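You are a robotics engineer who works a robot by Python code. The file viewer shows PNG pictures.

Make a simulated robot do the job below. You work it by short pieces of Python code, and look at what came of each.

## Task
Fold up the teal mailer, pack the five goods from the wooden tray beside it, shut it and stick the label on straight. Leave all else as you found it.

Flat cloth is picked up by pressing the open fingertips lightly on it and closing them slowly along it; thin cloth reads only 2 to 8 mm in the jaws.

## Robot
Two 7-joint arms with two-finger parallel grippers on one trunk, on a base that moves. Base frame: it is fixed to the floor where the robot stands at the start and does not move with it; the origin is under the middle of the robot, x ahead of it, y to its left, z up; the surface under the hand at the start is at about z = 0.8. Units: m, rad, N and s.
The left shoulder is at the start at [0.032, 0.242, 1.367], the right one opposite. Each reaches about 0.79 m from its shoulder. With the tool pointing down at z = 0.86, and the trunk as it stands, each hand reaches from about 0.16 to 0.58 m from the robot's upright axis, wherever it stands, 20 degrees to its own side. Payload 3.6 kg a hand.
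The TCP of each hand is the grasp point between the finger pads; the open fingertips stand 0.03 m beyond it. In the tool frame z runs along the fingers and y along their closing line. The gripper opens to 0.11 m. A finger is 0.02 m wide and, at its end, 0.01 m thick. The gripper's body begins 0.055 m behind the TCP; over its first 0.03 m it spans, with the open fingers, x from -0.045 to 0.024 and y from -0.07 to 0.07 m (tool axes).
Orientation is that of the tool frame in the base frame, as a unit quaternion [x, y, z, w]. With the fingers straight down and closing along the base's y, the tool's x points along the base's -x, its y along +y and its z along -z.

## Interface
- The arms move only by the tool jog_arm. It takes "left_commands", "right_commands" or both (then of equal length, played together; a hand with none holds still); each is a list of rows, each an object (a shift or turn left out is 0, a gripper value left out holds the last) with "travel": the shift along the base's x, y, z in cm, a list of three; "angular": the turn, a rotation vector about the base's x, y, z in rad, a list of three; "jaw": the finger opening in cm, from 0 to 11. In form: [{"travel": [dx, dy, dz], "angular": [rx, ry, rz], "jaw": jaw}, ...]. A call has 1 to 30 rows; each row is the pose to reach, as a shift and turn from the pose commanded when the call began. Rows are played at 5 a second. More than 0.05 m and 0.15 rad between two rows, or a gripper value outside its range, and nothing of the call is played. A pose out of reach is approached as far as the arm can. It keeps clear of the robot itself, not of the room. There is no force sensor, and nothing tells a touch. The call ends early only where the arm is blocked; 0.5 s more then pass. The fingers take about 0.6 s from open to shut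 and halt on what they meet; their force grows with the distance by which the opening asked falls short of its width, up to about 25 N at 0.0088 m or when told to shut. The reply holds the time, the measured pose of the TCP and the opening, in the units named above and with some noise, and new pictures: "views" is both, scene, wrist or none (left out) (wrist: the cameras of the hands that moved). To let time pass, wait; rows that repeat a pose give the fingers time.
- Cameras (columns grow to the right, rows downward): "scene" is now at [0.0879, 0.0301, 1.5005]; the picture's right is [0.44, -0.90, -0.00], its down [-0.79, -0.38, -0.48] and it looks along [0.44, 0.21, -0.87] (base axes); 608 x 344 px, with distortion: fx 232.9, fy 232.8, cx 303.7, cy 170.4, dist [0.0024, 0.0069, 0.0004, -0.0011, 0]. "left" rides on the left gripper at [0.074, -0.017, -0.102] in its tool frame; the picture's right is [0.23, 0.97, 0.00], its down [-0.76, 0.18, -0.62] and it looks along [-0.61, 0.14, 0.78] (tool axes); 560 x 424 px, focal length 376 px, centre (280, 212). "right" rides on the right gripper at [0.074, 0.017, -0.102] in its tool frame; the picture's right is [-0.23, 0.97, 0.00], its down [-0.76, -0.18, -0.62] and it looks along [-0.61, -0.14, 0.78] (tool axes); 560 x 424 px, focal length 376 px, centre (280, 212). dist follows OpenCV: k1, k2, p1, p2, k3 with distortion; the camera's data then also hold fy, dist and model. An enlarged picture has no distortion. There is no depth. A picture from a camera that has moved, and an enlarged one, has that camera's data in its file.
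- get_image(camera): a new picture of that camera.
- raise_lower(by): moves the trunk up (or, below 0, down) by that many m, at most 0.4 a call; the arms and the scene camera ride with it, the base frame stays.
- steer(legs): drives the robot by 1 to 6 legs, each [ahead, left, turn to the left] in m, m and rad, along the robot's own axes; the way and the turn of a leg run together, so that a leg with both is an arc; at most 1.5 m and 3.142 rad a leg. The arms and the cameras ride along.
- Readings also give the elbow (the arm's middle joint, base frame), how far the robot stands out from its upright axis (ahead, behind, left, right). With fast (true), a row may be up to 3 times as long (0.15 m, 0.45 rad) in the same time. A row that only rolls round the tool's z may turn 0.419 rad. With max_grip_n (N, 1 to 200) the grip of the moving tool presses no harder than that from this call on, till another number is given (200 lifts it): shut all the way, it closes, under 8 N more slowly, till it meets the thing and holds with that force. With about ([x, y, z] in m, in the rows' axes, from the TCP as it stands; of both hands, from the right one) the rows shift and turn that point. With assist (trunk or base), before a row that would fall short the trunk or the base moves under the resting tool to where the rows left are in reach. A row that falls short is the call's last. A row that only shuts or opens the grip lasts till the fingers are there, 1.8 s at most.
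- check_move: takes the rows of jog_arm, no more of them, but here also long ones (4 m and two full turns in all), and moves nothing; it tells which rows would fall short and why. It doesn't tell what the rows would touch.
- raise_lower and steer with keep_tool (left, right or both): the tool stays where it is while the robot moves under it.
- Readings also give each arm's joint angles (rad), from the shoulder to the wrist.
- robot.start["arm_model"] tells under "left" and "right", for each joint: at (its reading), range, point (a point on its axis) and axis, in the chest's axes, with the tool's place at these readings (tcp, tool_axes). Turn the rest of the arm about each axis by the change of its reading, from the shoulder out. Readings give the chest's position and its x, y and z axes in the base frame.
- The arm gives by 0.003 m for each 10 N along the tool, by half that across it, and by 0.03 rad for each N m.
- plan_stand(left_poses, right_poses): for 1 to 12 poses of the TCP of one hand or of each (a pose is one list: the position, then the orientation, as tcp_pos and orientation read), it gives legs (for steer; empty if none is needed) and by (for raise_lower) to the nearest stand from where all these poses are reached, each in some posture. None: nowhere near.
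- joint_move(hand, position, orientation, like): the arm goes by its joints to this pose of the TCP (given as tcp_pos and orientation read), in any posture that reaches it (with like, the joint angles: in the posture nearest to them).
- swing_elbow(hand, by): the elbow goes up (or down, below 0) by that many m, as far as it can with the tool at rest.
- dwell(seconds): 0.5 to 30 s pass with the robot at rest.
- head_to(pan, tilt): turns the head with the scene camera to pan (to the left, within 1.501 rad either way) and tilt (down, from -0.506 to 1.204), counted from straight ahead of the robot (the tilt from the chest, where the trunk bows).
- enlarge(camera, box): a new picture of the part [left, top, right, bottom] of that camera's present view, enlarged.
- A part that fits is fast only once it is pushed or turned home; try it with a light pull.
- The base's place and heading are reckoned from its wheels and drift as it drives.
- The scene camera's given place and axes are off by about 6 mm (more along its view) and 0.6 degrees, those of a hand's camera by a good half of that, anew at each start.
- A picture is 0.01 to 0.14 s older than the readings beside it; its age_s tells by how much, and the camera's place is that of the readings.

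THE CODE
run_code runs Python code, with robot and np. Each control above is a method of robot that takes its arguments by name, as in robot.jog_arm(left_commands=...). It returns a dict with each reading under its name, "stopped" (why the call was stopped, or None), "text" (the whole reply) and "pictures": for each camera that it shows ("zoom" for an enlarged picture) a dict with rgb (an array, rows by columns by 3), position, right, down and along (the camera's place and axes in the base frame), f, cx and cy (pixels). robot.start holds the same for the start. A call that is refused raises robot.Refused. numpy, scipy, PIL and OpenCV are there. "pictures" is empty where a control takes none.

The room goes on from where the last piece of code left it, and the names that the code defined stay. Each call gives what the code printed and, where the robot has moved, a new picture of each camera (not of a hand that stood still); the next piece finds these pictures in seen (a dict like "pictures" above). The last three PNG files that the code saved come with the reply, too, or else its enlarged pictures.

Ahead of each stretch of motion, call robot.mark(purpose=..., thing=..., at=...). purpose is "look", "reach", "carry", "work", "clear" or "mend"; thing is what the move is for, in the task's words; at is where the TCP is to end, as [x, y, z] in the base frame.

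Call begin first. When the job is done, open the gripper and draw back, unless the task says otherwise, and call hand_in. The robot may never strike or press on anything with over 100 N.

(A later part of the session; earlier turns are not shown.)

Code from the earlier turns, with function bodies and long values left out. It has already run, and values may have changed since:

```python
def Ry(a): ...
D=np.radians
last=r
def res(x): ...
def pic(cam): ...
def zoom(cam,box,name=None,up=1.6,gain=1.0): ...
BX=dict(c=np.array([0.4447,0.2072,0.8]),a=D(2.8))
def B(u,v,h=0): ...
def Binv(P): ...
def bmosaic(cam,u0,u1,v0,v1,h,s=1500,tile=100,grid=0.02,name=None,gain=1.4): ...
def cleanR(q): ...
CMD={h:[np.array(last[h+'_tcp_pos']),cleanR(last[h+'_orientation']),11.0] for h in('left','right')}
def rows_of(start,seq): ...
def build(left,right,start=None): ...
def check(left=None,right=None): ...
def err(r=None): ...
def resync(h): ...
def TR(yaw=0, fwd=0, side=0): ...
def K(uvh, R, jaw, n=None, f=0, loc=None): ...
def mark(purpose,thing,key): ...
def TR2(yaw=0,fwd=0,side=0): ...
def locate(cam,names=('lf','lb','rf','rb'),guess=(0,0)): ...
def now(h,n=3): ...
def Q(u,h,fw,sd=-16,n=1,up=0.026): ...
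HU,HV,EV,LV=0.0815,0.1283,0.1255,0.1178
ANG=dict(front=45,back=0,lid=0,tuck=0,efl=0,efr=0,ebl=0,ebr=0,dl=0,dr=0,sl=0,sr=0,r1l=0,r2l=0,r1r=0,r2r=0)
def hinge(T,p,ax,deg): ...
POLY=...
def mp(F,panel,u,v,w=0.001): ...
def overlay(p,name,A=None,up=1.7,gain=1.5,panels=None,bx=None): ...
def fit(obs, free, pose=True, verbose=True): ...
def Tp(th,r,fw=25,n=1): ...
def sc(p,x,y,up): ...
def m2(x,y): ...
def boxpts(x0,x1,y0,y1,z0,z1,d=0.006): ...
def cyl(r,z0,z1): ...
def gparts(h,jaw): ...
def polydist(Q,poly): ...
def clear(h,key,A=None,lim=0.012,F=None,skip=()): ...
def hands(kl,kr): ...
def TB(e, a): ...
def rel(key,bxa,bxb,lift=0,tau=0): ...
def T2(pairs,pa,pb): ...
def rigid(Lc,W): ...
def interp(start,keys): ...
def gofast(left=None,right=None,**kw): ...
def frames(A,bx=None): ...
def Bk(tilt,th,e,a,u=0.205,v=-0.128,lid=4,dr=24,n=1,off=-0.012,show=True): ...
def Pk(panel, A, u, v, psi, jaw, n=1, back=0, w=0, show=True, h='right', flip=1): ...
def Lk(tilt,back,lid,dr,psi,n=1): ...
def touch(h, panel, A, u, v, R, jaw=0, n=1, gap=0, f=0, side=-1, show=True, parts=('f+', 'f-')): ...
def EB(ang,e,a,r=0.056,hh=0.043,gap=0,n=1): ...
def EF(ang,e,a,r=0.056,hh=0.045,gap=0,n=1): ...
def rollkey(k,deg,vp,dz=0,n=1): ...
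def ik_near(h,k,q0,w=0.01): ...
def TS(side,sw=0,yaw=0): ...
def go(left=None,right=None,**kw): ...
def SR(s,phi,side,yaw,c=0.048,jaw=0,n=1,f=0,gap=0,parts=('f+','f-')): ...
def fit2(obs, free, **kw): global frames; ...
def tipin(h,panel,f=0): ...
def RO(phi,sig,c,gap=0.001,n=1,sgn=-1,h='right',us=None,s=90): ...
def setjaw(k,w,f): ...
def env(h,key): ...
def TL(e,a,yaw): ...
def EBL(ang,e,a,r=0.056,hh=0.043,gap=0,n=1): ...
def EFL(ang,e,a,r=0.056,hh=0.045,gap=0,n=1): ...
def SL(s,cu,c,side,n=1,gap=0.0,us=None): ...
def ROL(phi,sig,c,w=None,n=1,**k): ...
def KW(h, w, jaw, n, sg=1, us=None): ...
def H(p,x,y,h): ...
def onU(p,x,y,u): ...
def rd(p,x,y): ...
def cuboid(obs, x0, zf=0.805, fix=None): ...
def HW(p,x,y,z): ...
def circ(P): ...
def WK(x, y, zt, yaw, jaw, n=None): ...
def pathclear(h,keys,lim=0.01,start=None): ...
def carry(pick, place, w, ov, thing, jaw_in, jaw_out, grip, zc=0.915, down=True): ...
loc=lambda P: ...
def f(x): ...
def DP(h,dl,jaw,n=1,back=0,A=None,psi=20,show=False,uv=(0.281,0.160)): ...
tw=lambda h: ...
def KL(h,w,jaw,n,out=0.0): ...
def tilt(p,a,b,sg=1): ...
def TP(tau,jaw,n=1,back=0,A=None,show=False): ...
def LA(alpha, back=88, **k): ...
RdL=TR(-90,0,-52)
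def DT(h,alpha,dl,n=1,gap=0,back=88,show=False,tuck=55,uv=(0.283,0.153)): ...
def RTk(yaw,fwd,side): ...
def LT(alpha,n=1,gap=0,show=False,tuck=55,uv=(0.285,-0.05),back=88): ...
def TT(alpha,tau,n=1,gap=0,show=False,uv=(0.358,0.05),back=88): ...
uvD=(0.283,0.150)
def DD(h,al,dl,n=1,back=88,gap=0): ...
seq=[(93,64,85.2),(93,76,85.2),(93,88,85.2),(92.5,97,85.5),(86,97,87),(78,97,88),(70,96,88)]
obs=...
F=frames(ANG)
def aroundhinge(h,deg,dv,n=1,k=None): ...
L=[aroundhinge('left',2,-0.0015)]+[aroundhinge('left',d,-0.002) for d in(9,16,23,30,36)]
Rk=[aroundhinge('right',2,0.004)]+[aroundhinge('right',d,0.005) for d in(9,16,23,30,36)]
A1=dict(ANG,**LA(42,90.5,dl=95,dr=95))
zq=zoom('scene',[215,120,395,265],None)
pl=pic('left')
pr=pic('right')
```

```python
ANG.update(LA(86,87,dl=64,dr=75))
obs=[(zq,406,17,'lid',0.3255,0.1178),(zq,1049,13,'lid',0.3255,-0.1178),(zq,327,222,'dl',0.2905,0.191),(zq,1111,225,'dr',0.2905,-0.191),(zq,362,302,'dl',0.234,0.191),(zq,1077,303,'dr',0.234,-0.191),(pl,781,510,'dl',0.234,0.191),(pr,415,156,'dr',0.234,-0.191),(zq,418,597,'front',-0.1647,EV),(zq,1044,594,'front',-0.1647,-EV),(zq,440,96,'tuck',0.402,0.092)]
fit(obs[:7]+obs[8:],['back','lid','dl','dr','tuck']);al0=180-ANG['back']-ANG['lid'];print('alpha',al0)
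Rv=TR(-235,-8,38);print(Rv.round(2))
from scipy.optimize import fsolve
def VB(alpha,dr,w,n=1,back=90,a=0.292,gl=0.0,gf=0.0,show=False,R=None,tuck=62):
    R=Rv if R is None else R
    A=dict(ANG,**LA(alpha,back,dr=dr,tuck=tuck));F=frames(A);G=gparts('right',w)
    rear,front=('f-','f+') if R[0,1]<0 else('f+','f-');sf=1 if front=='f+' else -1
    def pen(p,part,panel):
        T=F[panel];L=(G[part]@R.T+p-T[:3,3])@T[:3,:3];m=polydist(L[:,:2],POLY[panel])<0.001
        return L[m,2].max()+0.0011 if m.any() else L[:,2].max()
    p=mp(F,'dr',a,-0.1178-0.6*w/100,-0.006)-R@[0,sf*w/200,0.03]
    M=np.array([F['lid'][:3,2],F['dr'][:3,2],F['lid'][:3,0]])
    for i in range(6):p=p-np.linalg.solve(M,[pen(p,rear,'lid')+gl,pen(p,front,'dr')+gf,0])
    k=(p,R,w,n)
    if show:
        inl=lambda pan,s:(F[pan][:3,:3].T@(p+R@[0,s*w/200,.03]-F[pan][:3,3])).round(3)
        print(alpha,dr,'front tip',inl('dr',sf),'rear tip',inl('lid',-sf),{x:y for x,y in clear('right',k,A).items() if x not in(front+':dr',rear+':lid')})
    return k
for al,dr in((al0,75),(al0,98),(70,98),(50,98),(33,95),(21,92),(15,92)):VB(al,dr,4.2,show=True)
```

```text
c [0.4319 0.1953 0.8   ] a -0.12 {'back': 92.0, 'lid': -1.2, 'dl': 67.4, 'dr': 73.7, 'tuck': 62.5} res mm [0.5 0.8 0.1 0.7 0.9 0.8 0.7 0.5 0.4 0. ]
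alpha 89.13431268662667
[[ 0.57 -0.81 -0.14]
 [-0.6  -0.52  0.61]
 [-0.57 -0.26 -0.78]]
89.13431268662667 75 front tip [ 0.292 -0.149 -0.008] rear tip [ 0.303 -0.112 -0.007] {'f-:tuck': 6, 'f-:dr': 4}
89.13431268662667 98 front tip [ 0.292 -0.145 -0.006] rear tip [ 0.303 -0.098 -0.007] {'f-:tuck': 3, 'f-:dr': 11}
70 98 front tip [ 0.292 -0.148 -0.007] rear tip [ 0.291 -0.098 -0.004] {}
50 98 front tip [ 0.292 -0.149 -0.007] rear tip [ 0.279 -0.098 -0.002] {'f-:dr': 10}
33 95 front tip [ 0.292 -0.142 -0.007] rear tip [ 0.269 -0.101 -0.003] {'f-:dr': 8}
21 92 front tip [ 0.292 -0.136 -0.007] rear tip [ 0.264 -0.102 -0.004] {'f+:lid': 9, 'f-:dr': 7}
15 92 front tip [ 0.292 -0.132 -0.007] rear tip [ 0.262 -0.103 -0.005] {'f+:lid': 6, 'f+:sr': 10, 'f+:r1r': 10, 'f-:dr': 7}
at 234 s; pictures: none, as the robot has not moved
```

```python
bk=ANG['back']
uvD=(0.283,0.148)
L=[K((-0.025,0.165,0.15),RdL,0,None),K((0.025,0.178,0.195),RdL,0,None),DD('left',al0,67,1,bk,gap=0.012)]
kpre=VB(al0,74,4.2,None,back=bk,gl=0.006,gf=0.016)
Rk=[K((-0.025,-0.17,0.152),TR(-195,-2,48),2,None),K((0.03,-0.185,0.205),TR(-222,-6,41),4.2,None),kpre]
print(pathclear('left',L),pathclear('right',Rk))
nL,nR=len(interp(CMD['left'],L)),len(interp(CMD['right'],Rk));print(nL,nR)
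L[1]=(L[1][0],L[1][1],0,2+max(0,nR-nL))
L+=[DD('left',al0,68,1,bk),DD('left',al0,82,1,bk),DD('left',al0-1,97,1,bk)]
Rk+=[VB(al0,76,4.2,1,back=bk,gl=0.005),VB(al0,88,4.2,1,back=bk,gl=0.003),VB(al0-1,99,4.2,1,back=bk,gl=0.001)]
mark('mend','teal mailer lid',Rk[-1])
go(left=L,right=Rk)
A1=dict(ANG,**LA(al0-1,bk,dl=96,dr=97))
zq=zoom('scene',[215,90,395,245],None);overlay(zq,'s.png',A=A1,up=2.4,gain=1.9)
pr=pic('right');overlay(pr,'r.png',A=A1,up=2,gain=1.8)
```

```text
{} {'f-:lid': 4, 'f-:dr': 4}
5 8
t 236.4
left uvh [0.0459 0.1474 0.2206] err mm [1.9 1.3 0.8] deg [-0.2  0.   0.1] w 0.0004 q [ 0.67  0.74 -0.6   1.81  2.12 -1.55 -0.49] el [0.24 0.64 1.07]
right uvh [ 0.0665 -0.1276  0.2383] err mm [-2.3 -0.5 -1.1] deg [-0.1  0.2 -0.2] w 0.0415 q [ 1.19  0.75 -1.13  1.66 -1.8   1.58  1.22] el [ 0.3  -0.24  1.16]
at 236 s; pictures: scene, right, left, s.png, r.png
```

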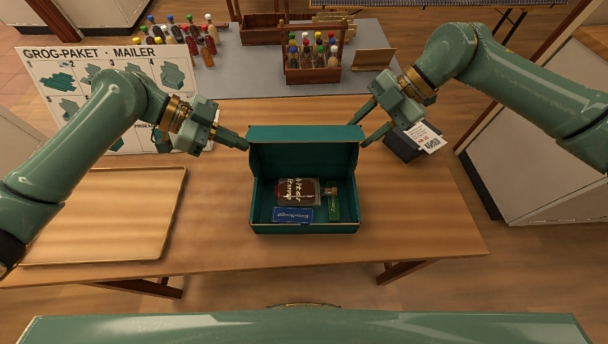

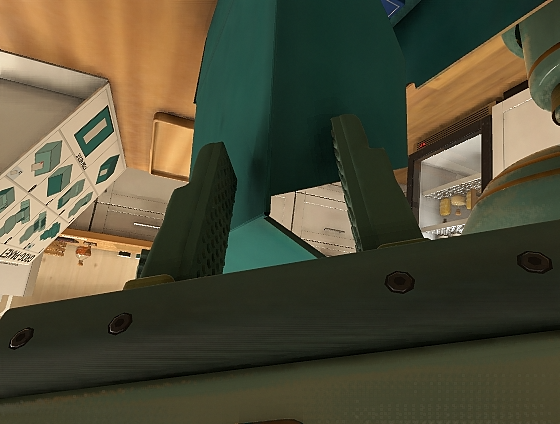

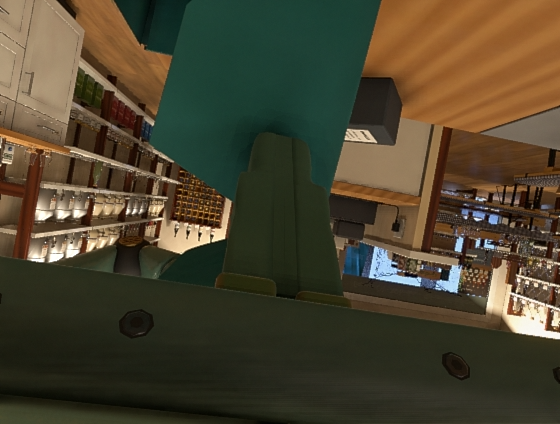

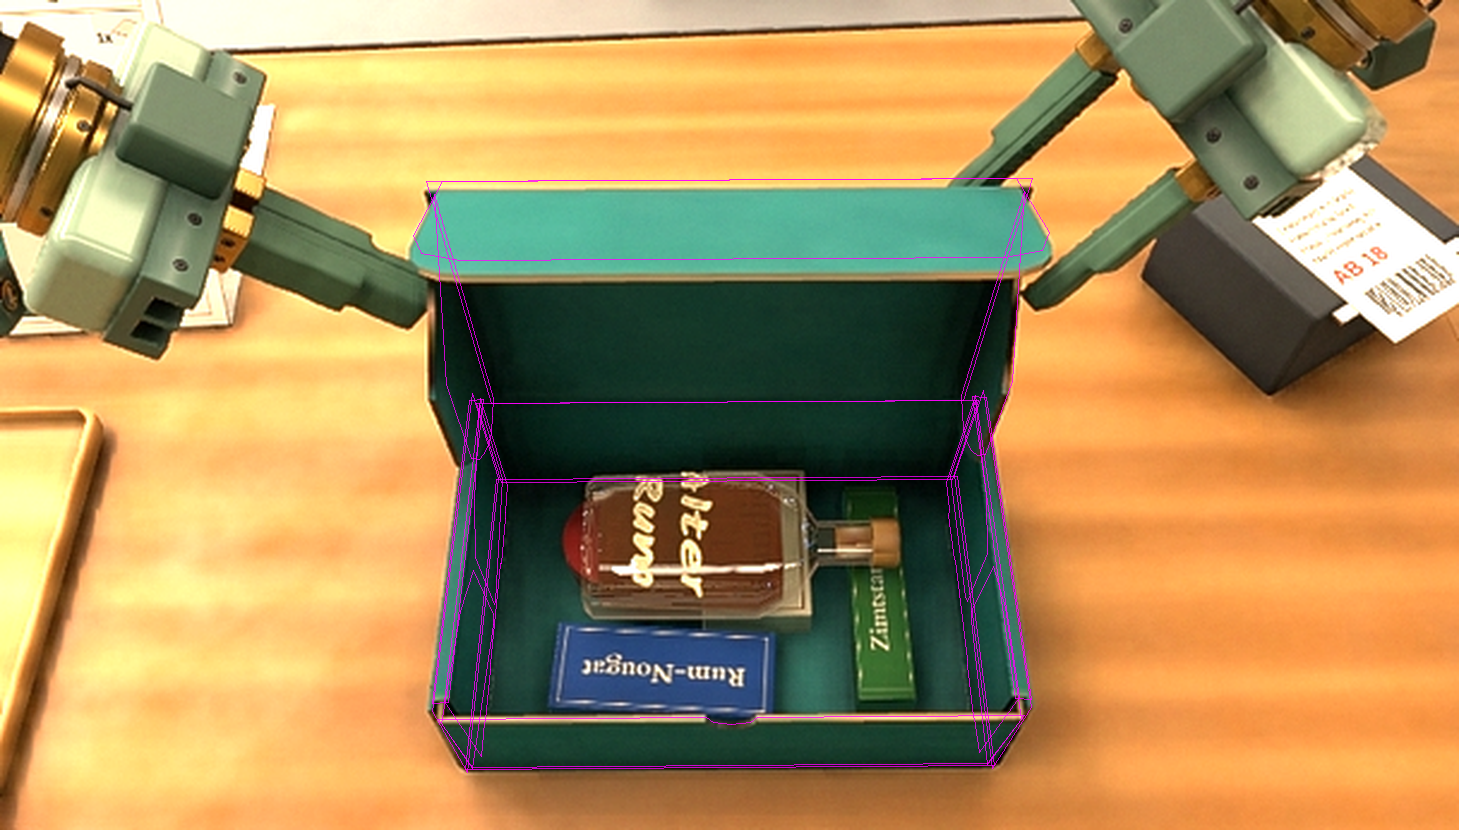

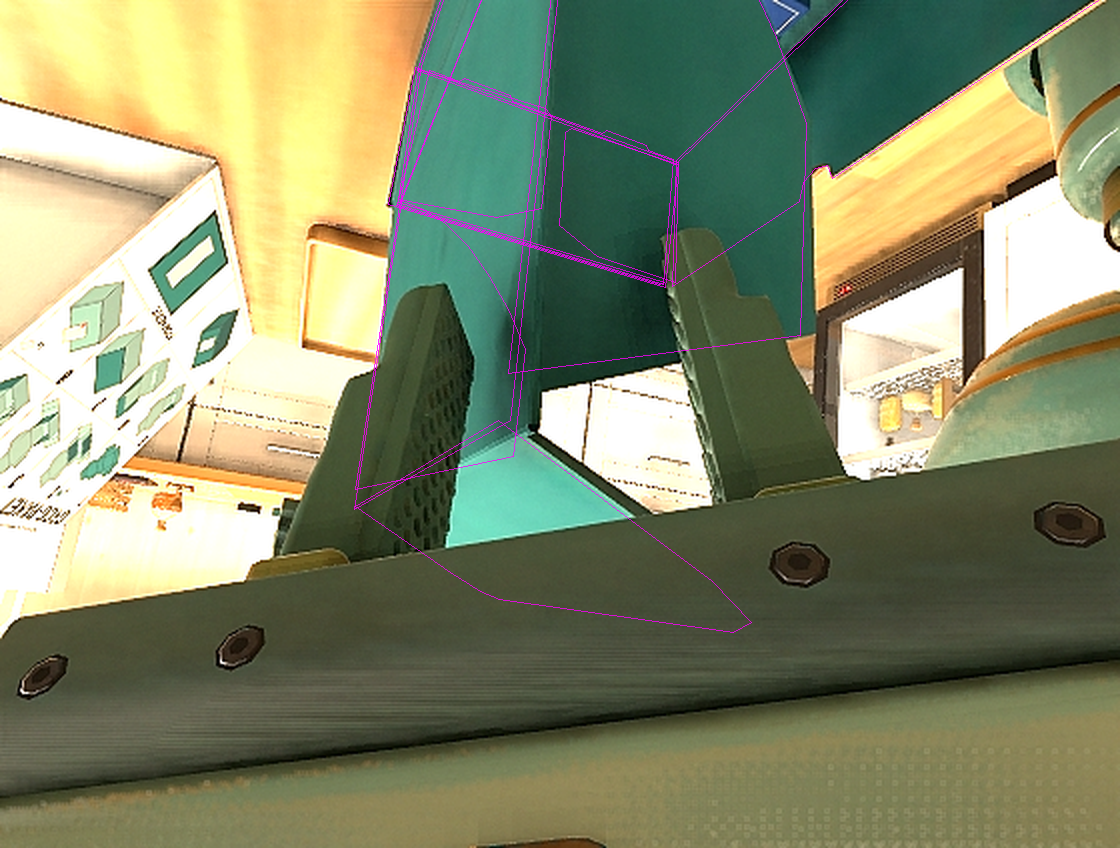

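```python
als=[84,78,71,64,57,50,44]
L=[DD('left',a,97,1,91,gap=-0.003) for a in als];Rk=[VB(a,98,4.2,1,back=91) for a in als]
mark('work','teal mailer lid',Rk[-1])
go(left=L,right=Rk)
A1=dict(ANG,**LA(44,91,dl=96,dr=97))
zq=zoom('scene',[215,120,395,265],None);overlay(zq,'s.png',A=A1,up=2.4,gain=1.6)
pl=pic('left');overlay(pl,'l.png',A=A1,up=2,gain=1.8);pr=pic('right');overlay(pr,'r.png',A=A1,up=2,gain=1.8)
```

```text
t 238.3
left uvh [-0.0249  0.1435  0.1627] err mm [1.7 0.  0.1] deg [-0.3  0.1  0.1] w 0.0004 q [ 0.37  0.79 -0.53  2.    1.97 -1.4  -0.58] el [0.17 0.65 1.05]
right uvh [-0.0144 -0.1308  0.1773] err mm [-2.5 -2.8 -2.2] deg [ 0.1 -0.  -0.2] w 0.042 q [ 0.98  0.9  -1.16  1.95 -1.85  1.35  1.38] el [ 0.25 -0.27  1.13]
at 238 s; pictures: scene, right, left, s.png, l.png, r.png
```

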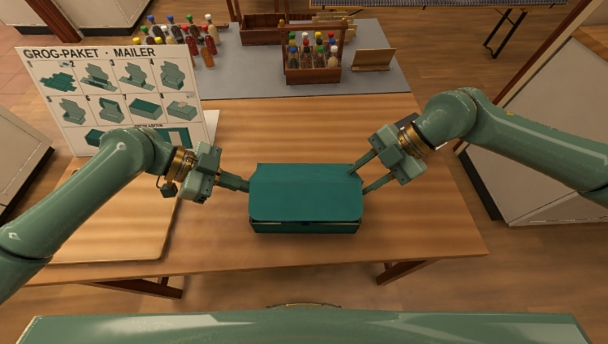

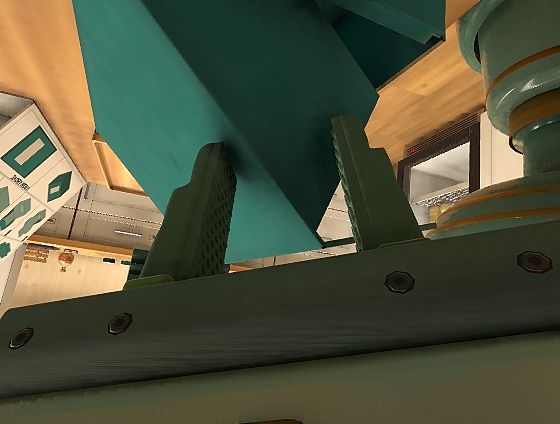

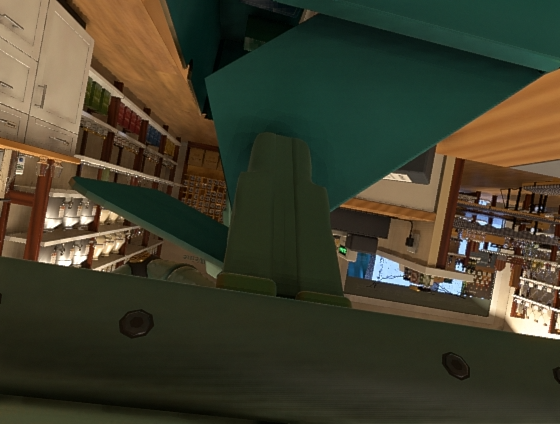

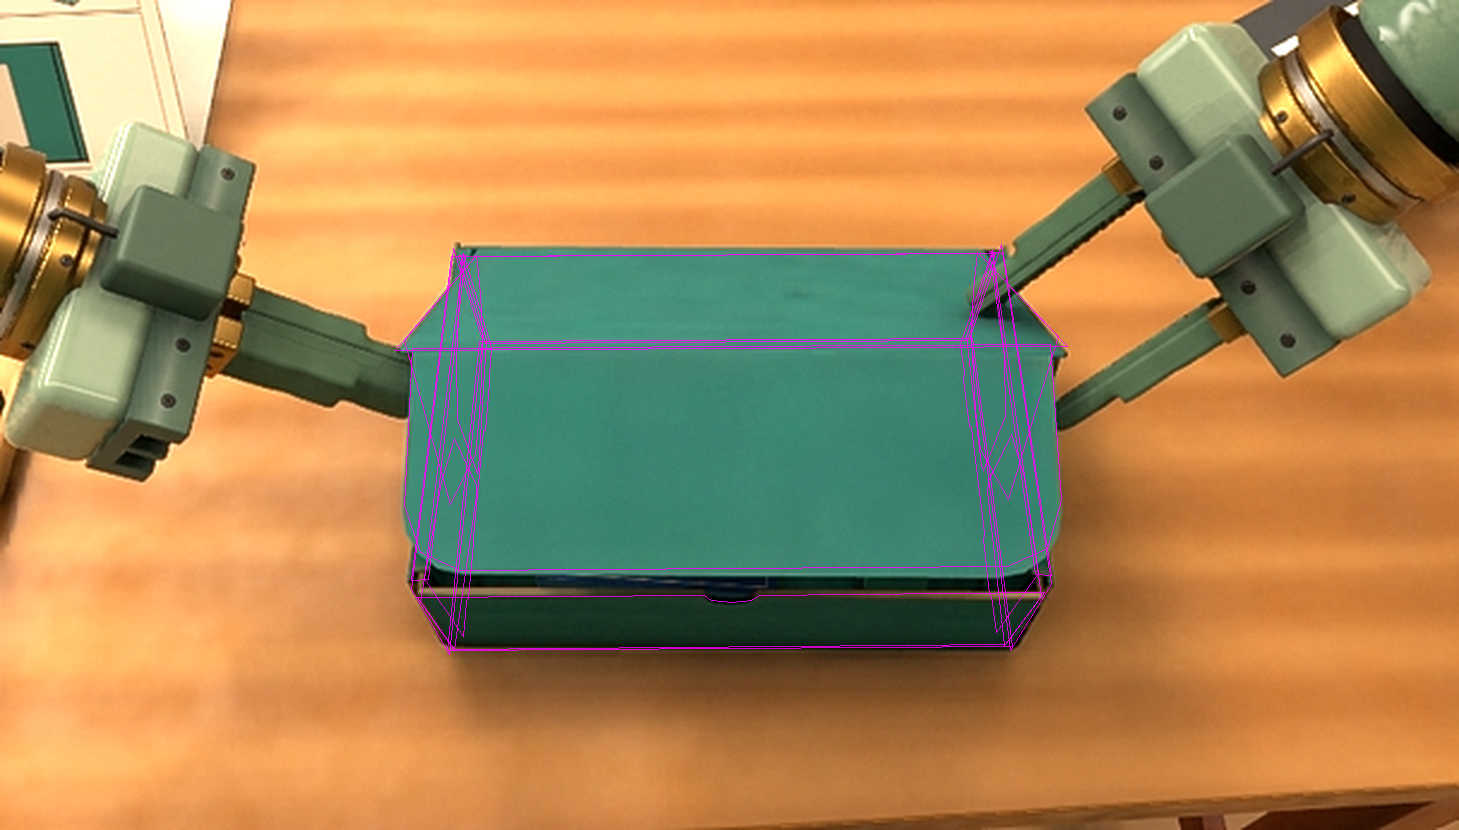

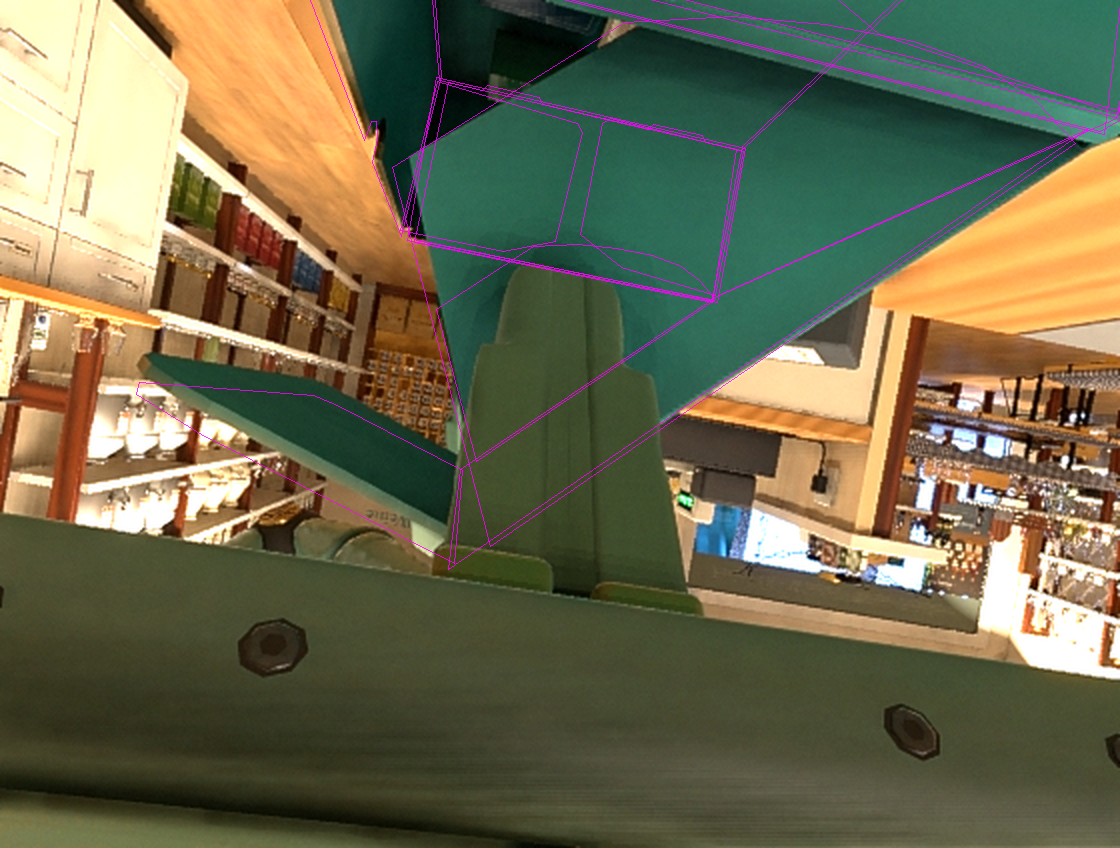

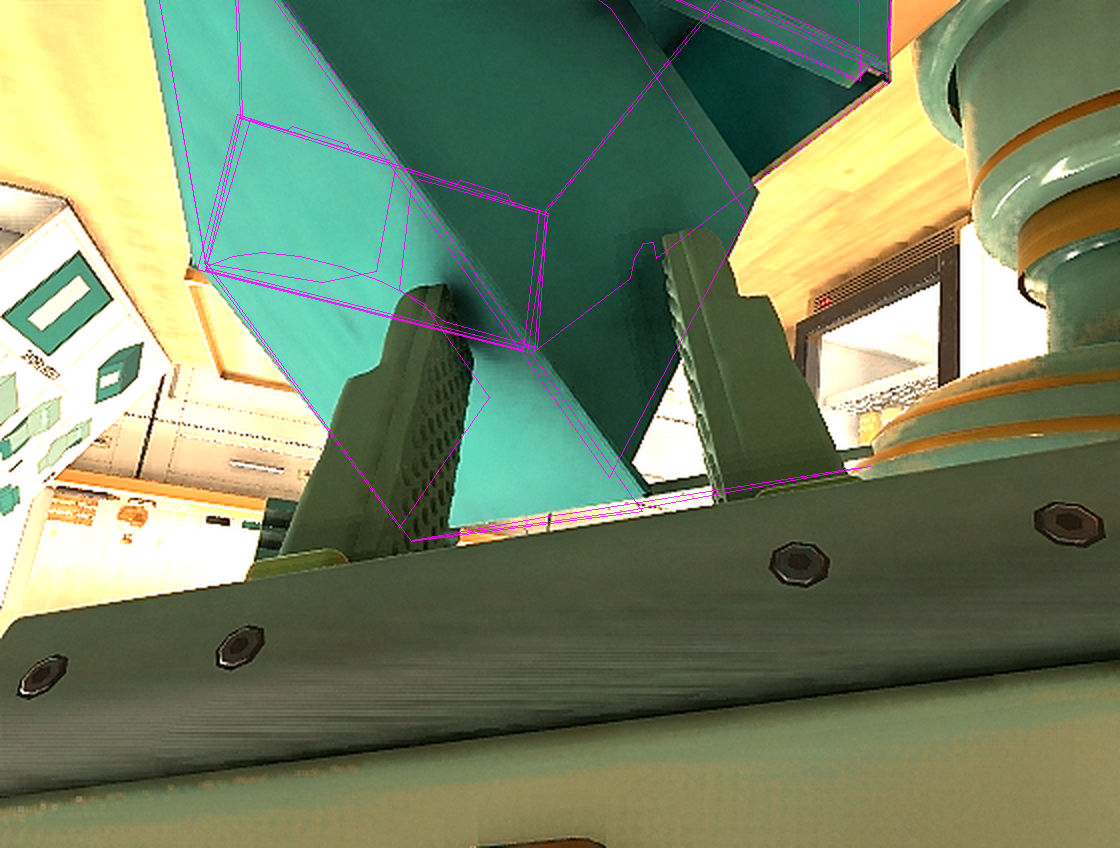

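```python
ANG.update(LA(43,90,dl=96,dr=96))
obs=[(zq,398,350,'lid',0.3255,0.1178),(zq,1066,355,'lid',0.3255,-0.1178),(zq,458,247,'back',0.164,EV),(zq,1001,247,'back',0.164,-EV),(zq,420,591,'front',-0.1647,EV),(zq,1044,595,'front',-0.1647,-EV),(pl,411,156,'dl',0.2905,0.191),(pr,648,492,'lid',0.3255,-0.1178),(pr,757,192,'dr',0.2905,-0.191),(pr,884,75,'front',-0.1647,-EV),(zq,462,573,'tuck',0.402,0.092),(zq,1000,577,'tuck',0.402,-0.092)]
fit(obs,['back','lid','dl','dr','tuck','front']);al=180-ANG['back']-ANG['lid'];bk=ANG['back'];print('alpha',al)
uvT=(0.358,0.0)
def TK(a,t,n=1,gap=0):return TT(a,t,n,gap=gap,uv=uvT,back=bk)
L=[K((-0.035,0.15,0.16),RdL,0,None),K((-0.075,0.135,0.215),TR(-95,14,-54),0,None),K((-0.088,0.06,0.205),TR(-100,26,-55),0,None),TK(34,62,None,gap=0.012)]
Rk=[VB(44,96,4.2,3,back=bk),VB(35,94,4.2,3,back=bk,gf=0.001)]
print(pathclear('left',L[:3]),clear('left',L[3],LA(34,bk)))
check(left=L,right=Rk)
```

```text
c [0.4379 0.1948 0.8   ] a -0.72 {'back': 92.9, 'lid': 44.7, 'dl': 97.8, 'dr': 94.0, 'tuck': 63.6, 'front': 83.0} res mm [1.  0.2 2.3 2.3 1.  1.  0.8 0.5 0.9 1.4 0.4 1.3]
alpha 42.30337918577216
{} {}
7 rows; left hand would fall short: row 5, 6 (row 5: joint 4 at its end (1 is at the shoulder); short by 0.039 m and 0.122 rad; another posture of the arm reaches the last pose; with assist the robot looks for a place from which the rows are in reach)
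at 238 s; pictures: scene
```

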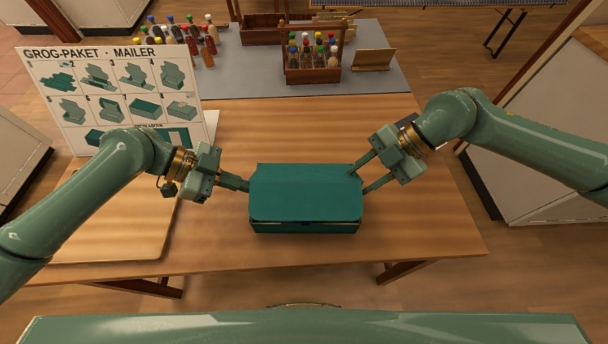

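```python
obs+= [(zq,451,648,'front',-0.083,EV),(zq,1011,648,'front',-0.083,-EV)]
ANG['front']=86
fit(obs,['back','lid','dl','dr','tuck']);al=180-ANG['back']-ANG['lid'];bk=ANG['back'];print('alpha',al)
L=[K((-0.035,0.15,0.16),RdL,0,None),K((-0.06,0.135,0.215),TR(-95,2,-54),0,None),K((-0.078,0.055,0.207),TR(-100,14,-55),0,None),TK(34,63,None,gap=0.012)]
Rk=[VB(44,96,4.2,3,back=bk),VB(35,94,4.2,3,back=bk,gf=0.001)]
print(pathclear('left',L[:3]),clear('left',L[3],LA(34,bk)))
check(left=L+[TK(34,63),TK(33,85),TK(32,105),TK(21,104)],right=Rk)
for a,t in((33,63),(33,105),(28,105),(28,100),(21,104),(21,98)):
    F=frames(dict(ANG,**LA(a,bk,tuck=t)));print(a,t,'tuck tip',Binv(mp(F,'tuck',0.402,0,-0.0011)).round(4),'front top',Binv(mp(F,'front',-0.1647,0.05,0.0011)).round(4))
```

```text
c [0.4324 0.1947 0.8   ] a -0.65 {'back': 89.2, 'lid': 48.5, 'dl': 97.7, 'dr': 94.1, 'tuck': 63.7} res mm [1.1 0.3 2.2 2.2 1.4 0.2 0.6 0.5 0.9 2.4 0.5 1.4 1.7 2.5]
alpha 42.29214257706351
{} {}
11 rows; every row is in reach
33 63 tuck tip [-0.1196 -0.      0.1342] front top [-0.0862  0.05    0.0841]
33 105 tuck tip [-0.0775  0.      0.099 ] front top [-0.0862  0.05    0.0841]
28 105 tuck tip [-0.0782  0.      0.085 ] front top [-0.0862  0.05    0.0841]
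28 100 tuck tip [-0.0846  0.      0.0869] front top [-0.0862  0.05    0.0841]
21 104 tuck tip [-0.0785  0.      0.0656] front top [-0.0862  0.05    0.0841]
21 98 tuck tip [-0.0864  0.      0.0671] front top [-0.0862  0.05    0.0841]
at 238 s; pictures: scene
```

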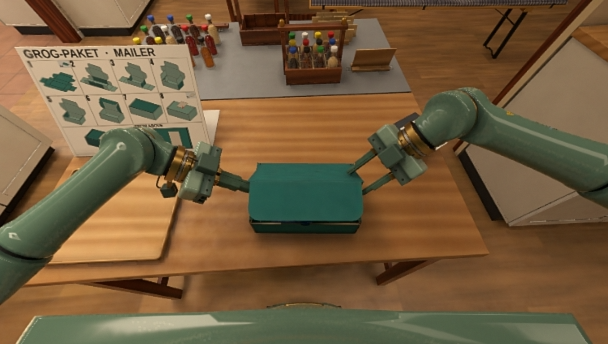

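```python
L2=L+[TK(34,66),TK(34,79),TK(34,92),TK(34,104)]
Rk=[VB(44,96,4.2,3,back=bk),VB(36,94,4.2,3,back=bk,gf=0.001)]
mark('work','teal mailer tuck flap',L2[-1])
go(left=L2,right=Rk)
A1=dict(ANG,**LA(34,bk,dl=89,dr=92,tuck=104))
zq=zoom('scene',[225,140,385,250],None);overlay(zq,'s.png',A=A1,up=2.4,gain=1.7)
pl=pic('left');overlay(pl,'l.png',A=A1,up=2,gain=1.8);pr=pic('right');overlay(pr,'r.png',A=A1,up=2,gain=1.8)
```

```text
t 241.0
left uvh [-0.0891  0.0207  0.1622] err mm [-1.6 -1.1 -0.3] deg [-0.4  0.  -0.2] w 0.0004 q [-0.04  0.45 -0.66  2.37  0.74 -1.09 -0.36] el [0.07 0.56 0.97]
right uvh [-0.0181 -0.1326  0.1656] err mm [-2.9 -1.4 -0.6] deg [-0.1  0.2 -0.2] w 0.0416 q [ 0.95  0.91 -1.17  1.94 -1.85  1.33  1.36] el [ 0.25 -0.27  1.13]
at 241 s; pictures: scene, right, left, s.png, l.png, r.png
```

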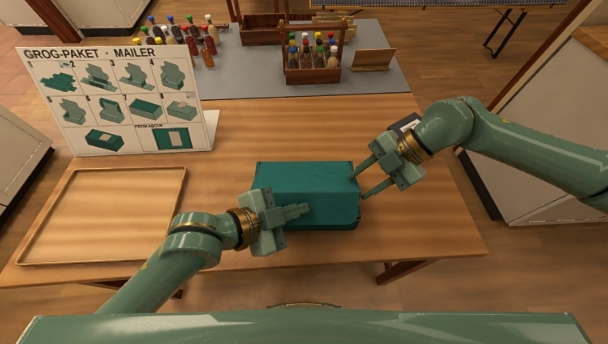

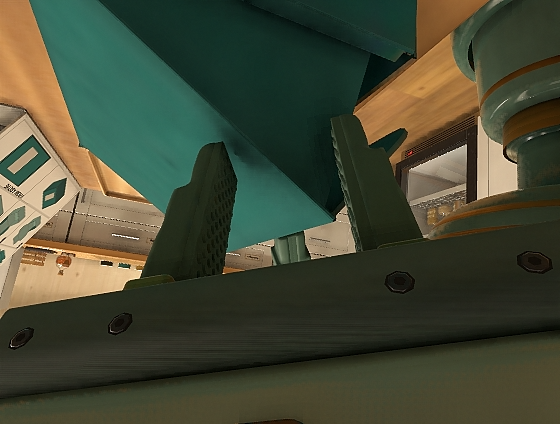

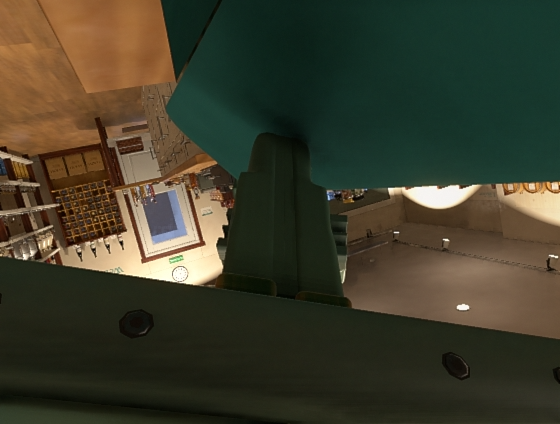

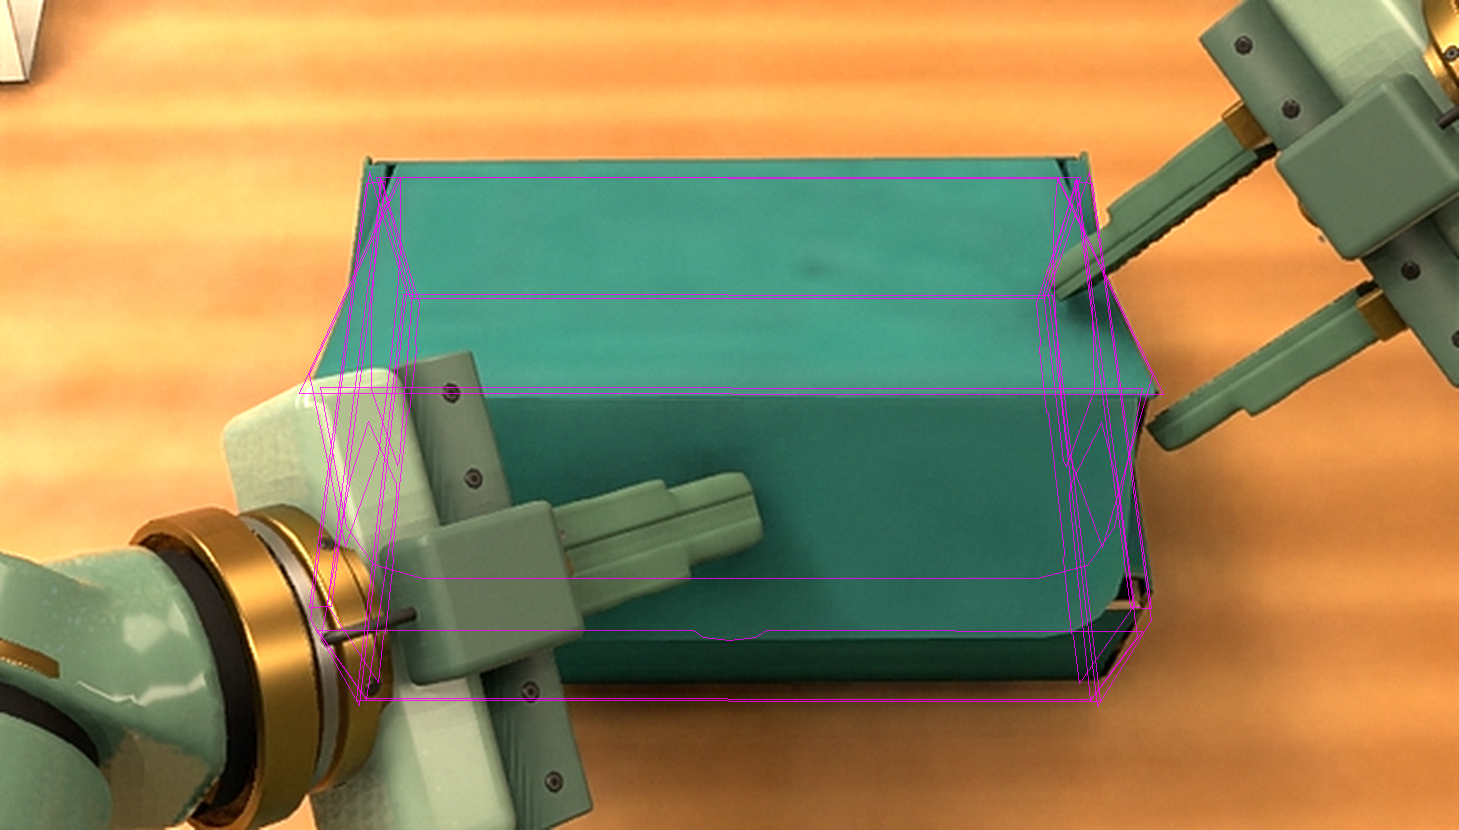

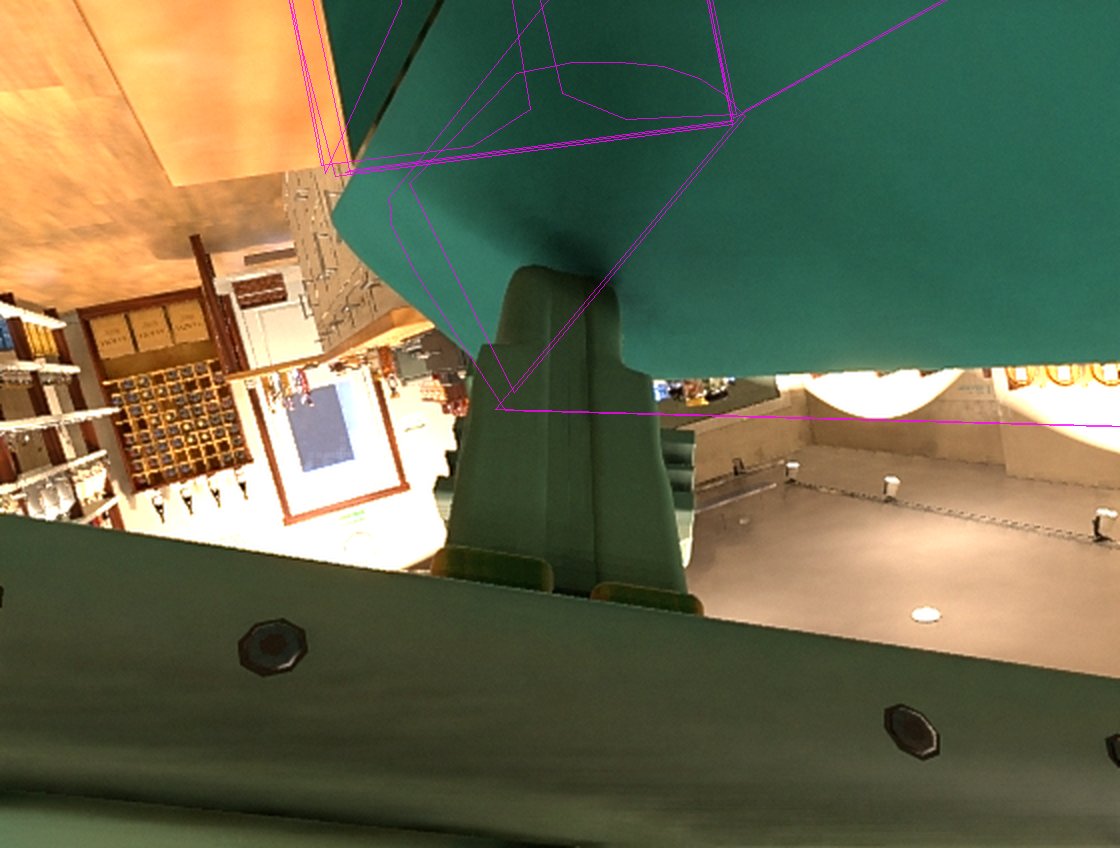

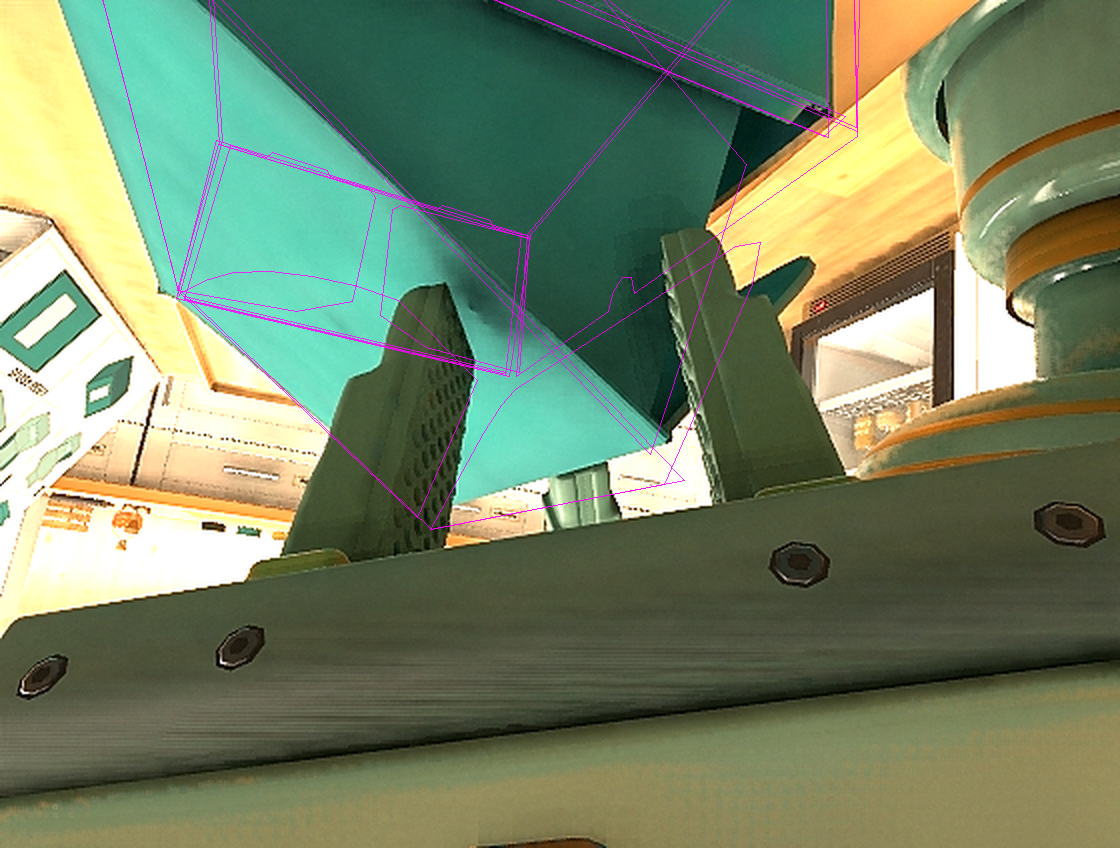

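```python
ANG.update(LA(32,89,dl=89,dr=89,tuck=86));BX['c']=BX['c']+[0.01,0,0]
obs=[(zq,1157,395,'lid',0.3255,-0.1178),(zq,369,160,'sl',0.083,0.212),(zq,1085,156,'sr',0.083,-0.212),(zq,400,161,'lid',0.164,0.1178),(zq,1058,158,'lid',0.164,-0.1178),(zq,1140,605,'front',-0.1647,-EV),(zq,1100,681,'front',-0.083,-EV),(pr,668,441,'lid',0.3255,-0.1178),(pr,829,110,'front',-0.1647,-EV),(zq,1040,636,'tuck',0.402,-0.092),(pr,810,259,'tuck',0.402,-0.092),(pl,356,162,'front',-0.1647,-EV)]
fit(obs,['back','lid','tuck']);al=180-ANG['back']-ANG['lid'];bk=ANG['back'];print('alpha',al)
F=frames(ANG);T=F['tuck'];tip=np.array(last['left_tcp_pos'])+CMD['left'][1]@[0,0,.03];print('left tip in tuck',(T[:3,:3].T@(tip-T[:3,3])).round(4))
Rb=TR(-270,0,4)
Rk=[(CMD['right'][0]+[0.012,-0.018,0.012],CMD['right'][1],4.2,1),K((0.04,-0.147,0.135),TR(-255,-3,18),0,None),K((0.048,-0.1325,0.102),Rb,0,None),K((0.048,-0.131,0.0825),Rb,0,2)]
print(pathclear('right',Rk));check(right=Rk)
overlay(zq,'s.png',up=2.4,gain=1.7)
```

```text
c [0.4397 0.1942 0.8   ] a -0.0 {'back': 88.6, 'lid': 61.4, 'tuck': 81.6} res mm [1.3 0.6 1.1 0.4 1.3 1.  3.2 2.8 2.8 3.  4.7 3.3]
alpha 29.96283585166401
left tip in tuck [ 0.355   0.0003 -0.0097]
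{'f+:lid': 4, 'f+:dr': 2, 'f-:lid': 3, 'f-:dr': 2, 'f+:sr': 0, 'f+:r1r': -1, 'f+:r2r': 1, 'f-:sr': 0, 'f-:r1r': -1, 'f-:r2r': 1, 'f+:ebr': 2, 'f-:ebr': 1}
10 rows; every row is in reach
at 241 s; pictures: scene, s.png
```

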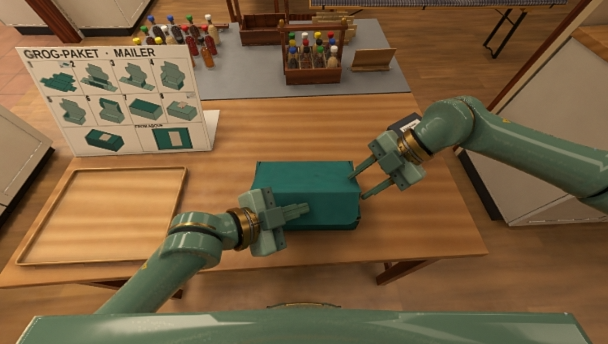

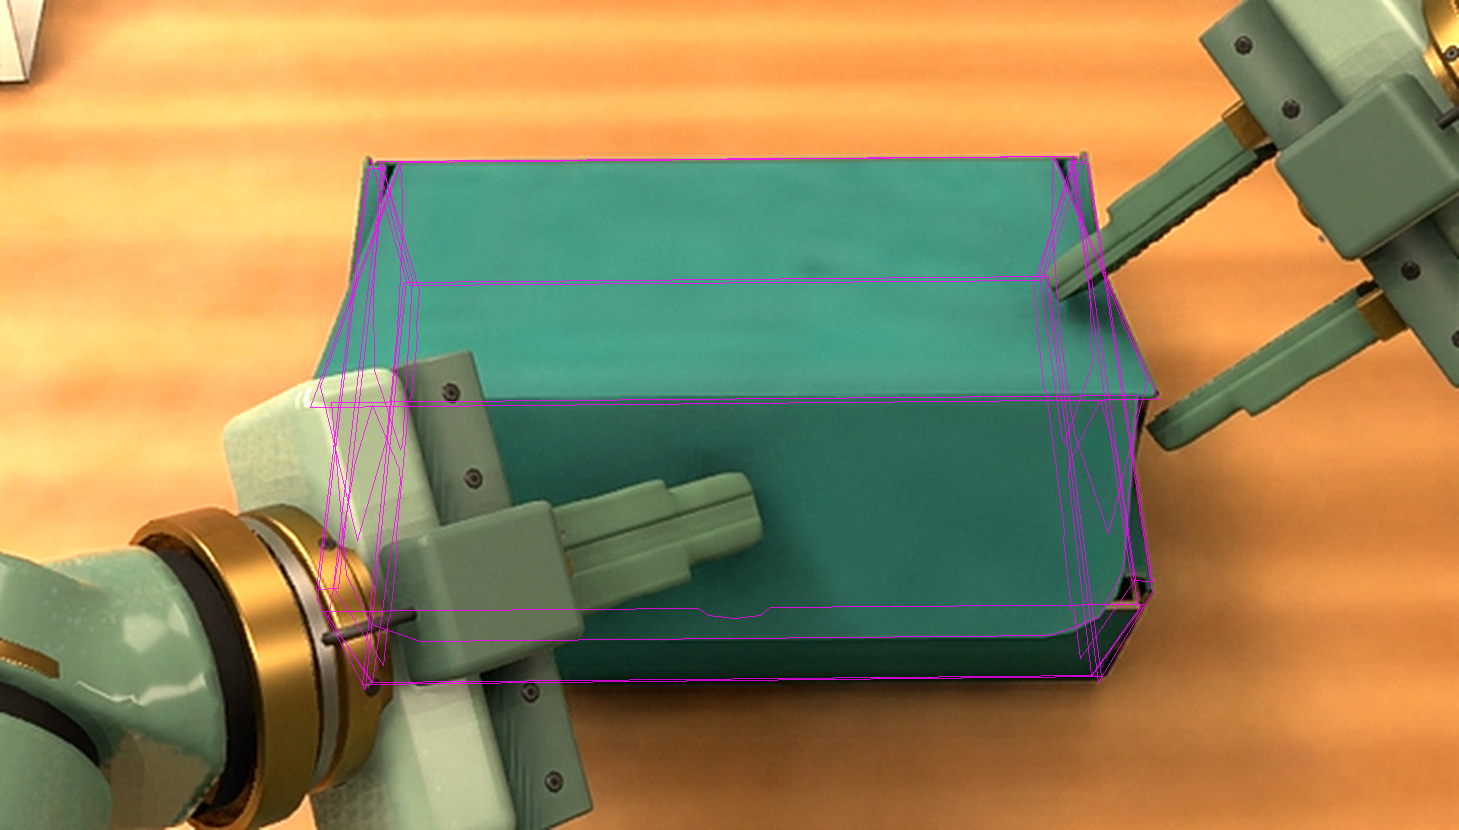

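```python
Rk[2]=K((0.048,-0.1315,0.102),Rb,0,None);Rk[3]=K((0.048,-0.1295,0.0815),Rb,0,2)
mark('work','teal mailer',Rk[-1])
go(right=Rk)
zq=zoom('scene',[225,140,385,250],None);overlay(zq,'s.png',up=2.4,gain=1.7)
pl=pic('left');overlay(pl,'l.png',up=2,gain=1.8);pr=pic('right');overlay(pr,'r.png',up=2,gain=1.8)
```

```text
t 243.4
left uvh [-0.0962  0.0221  0.1627] err mm [-1.7 -1.2  0.2] deg [-0.4 -0.1 -0.1] w 0.0004 q [-0.04  0.45 -0.66  2.37  0.74 -1.09 -0.36] el [0.07 0.56 0.97]
right uvh [ 0.0438 -0.1334  0.1161] err mm [-4.2 -1.8  4.7] deg [ 0.1 -0.1 -0.3] w 0.0 q [ 1.19  0.59 -1.44  1.69 -2.46  1.7   2.14] el [ 0.33 -0.19  1.14]
at 243 s; pictures: scene, right, s.png, l.png, r.png
```

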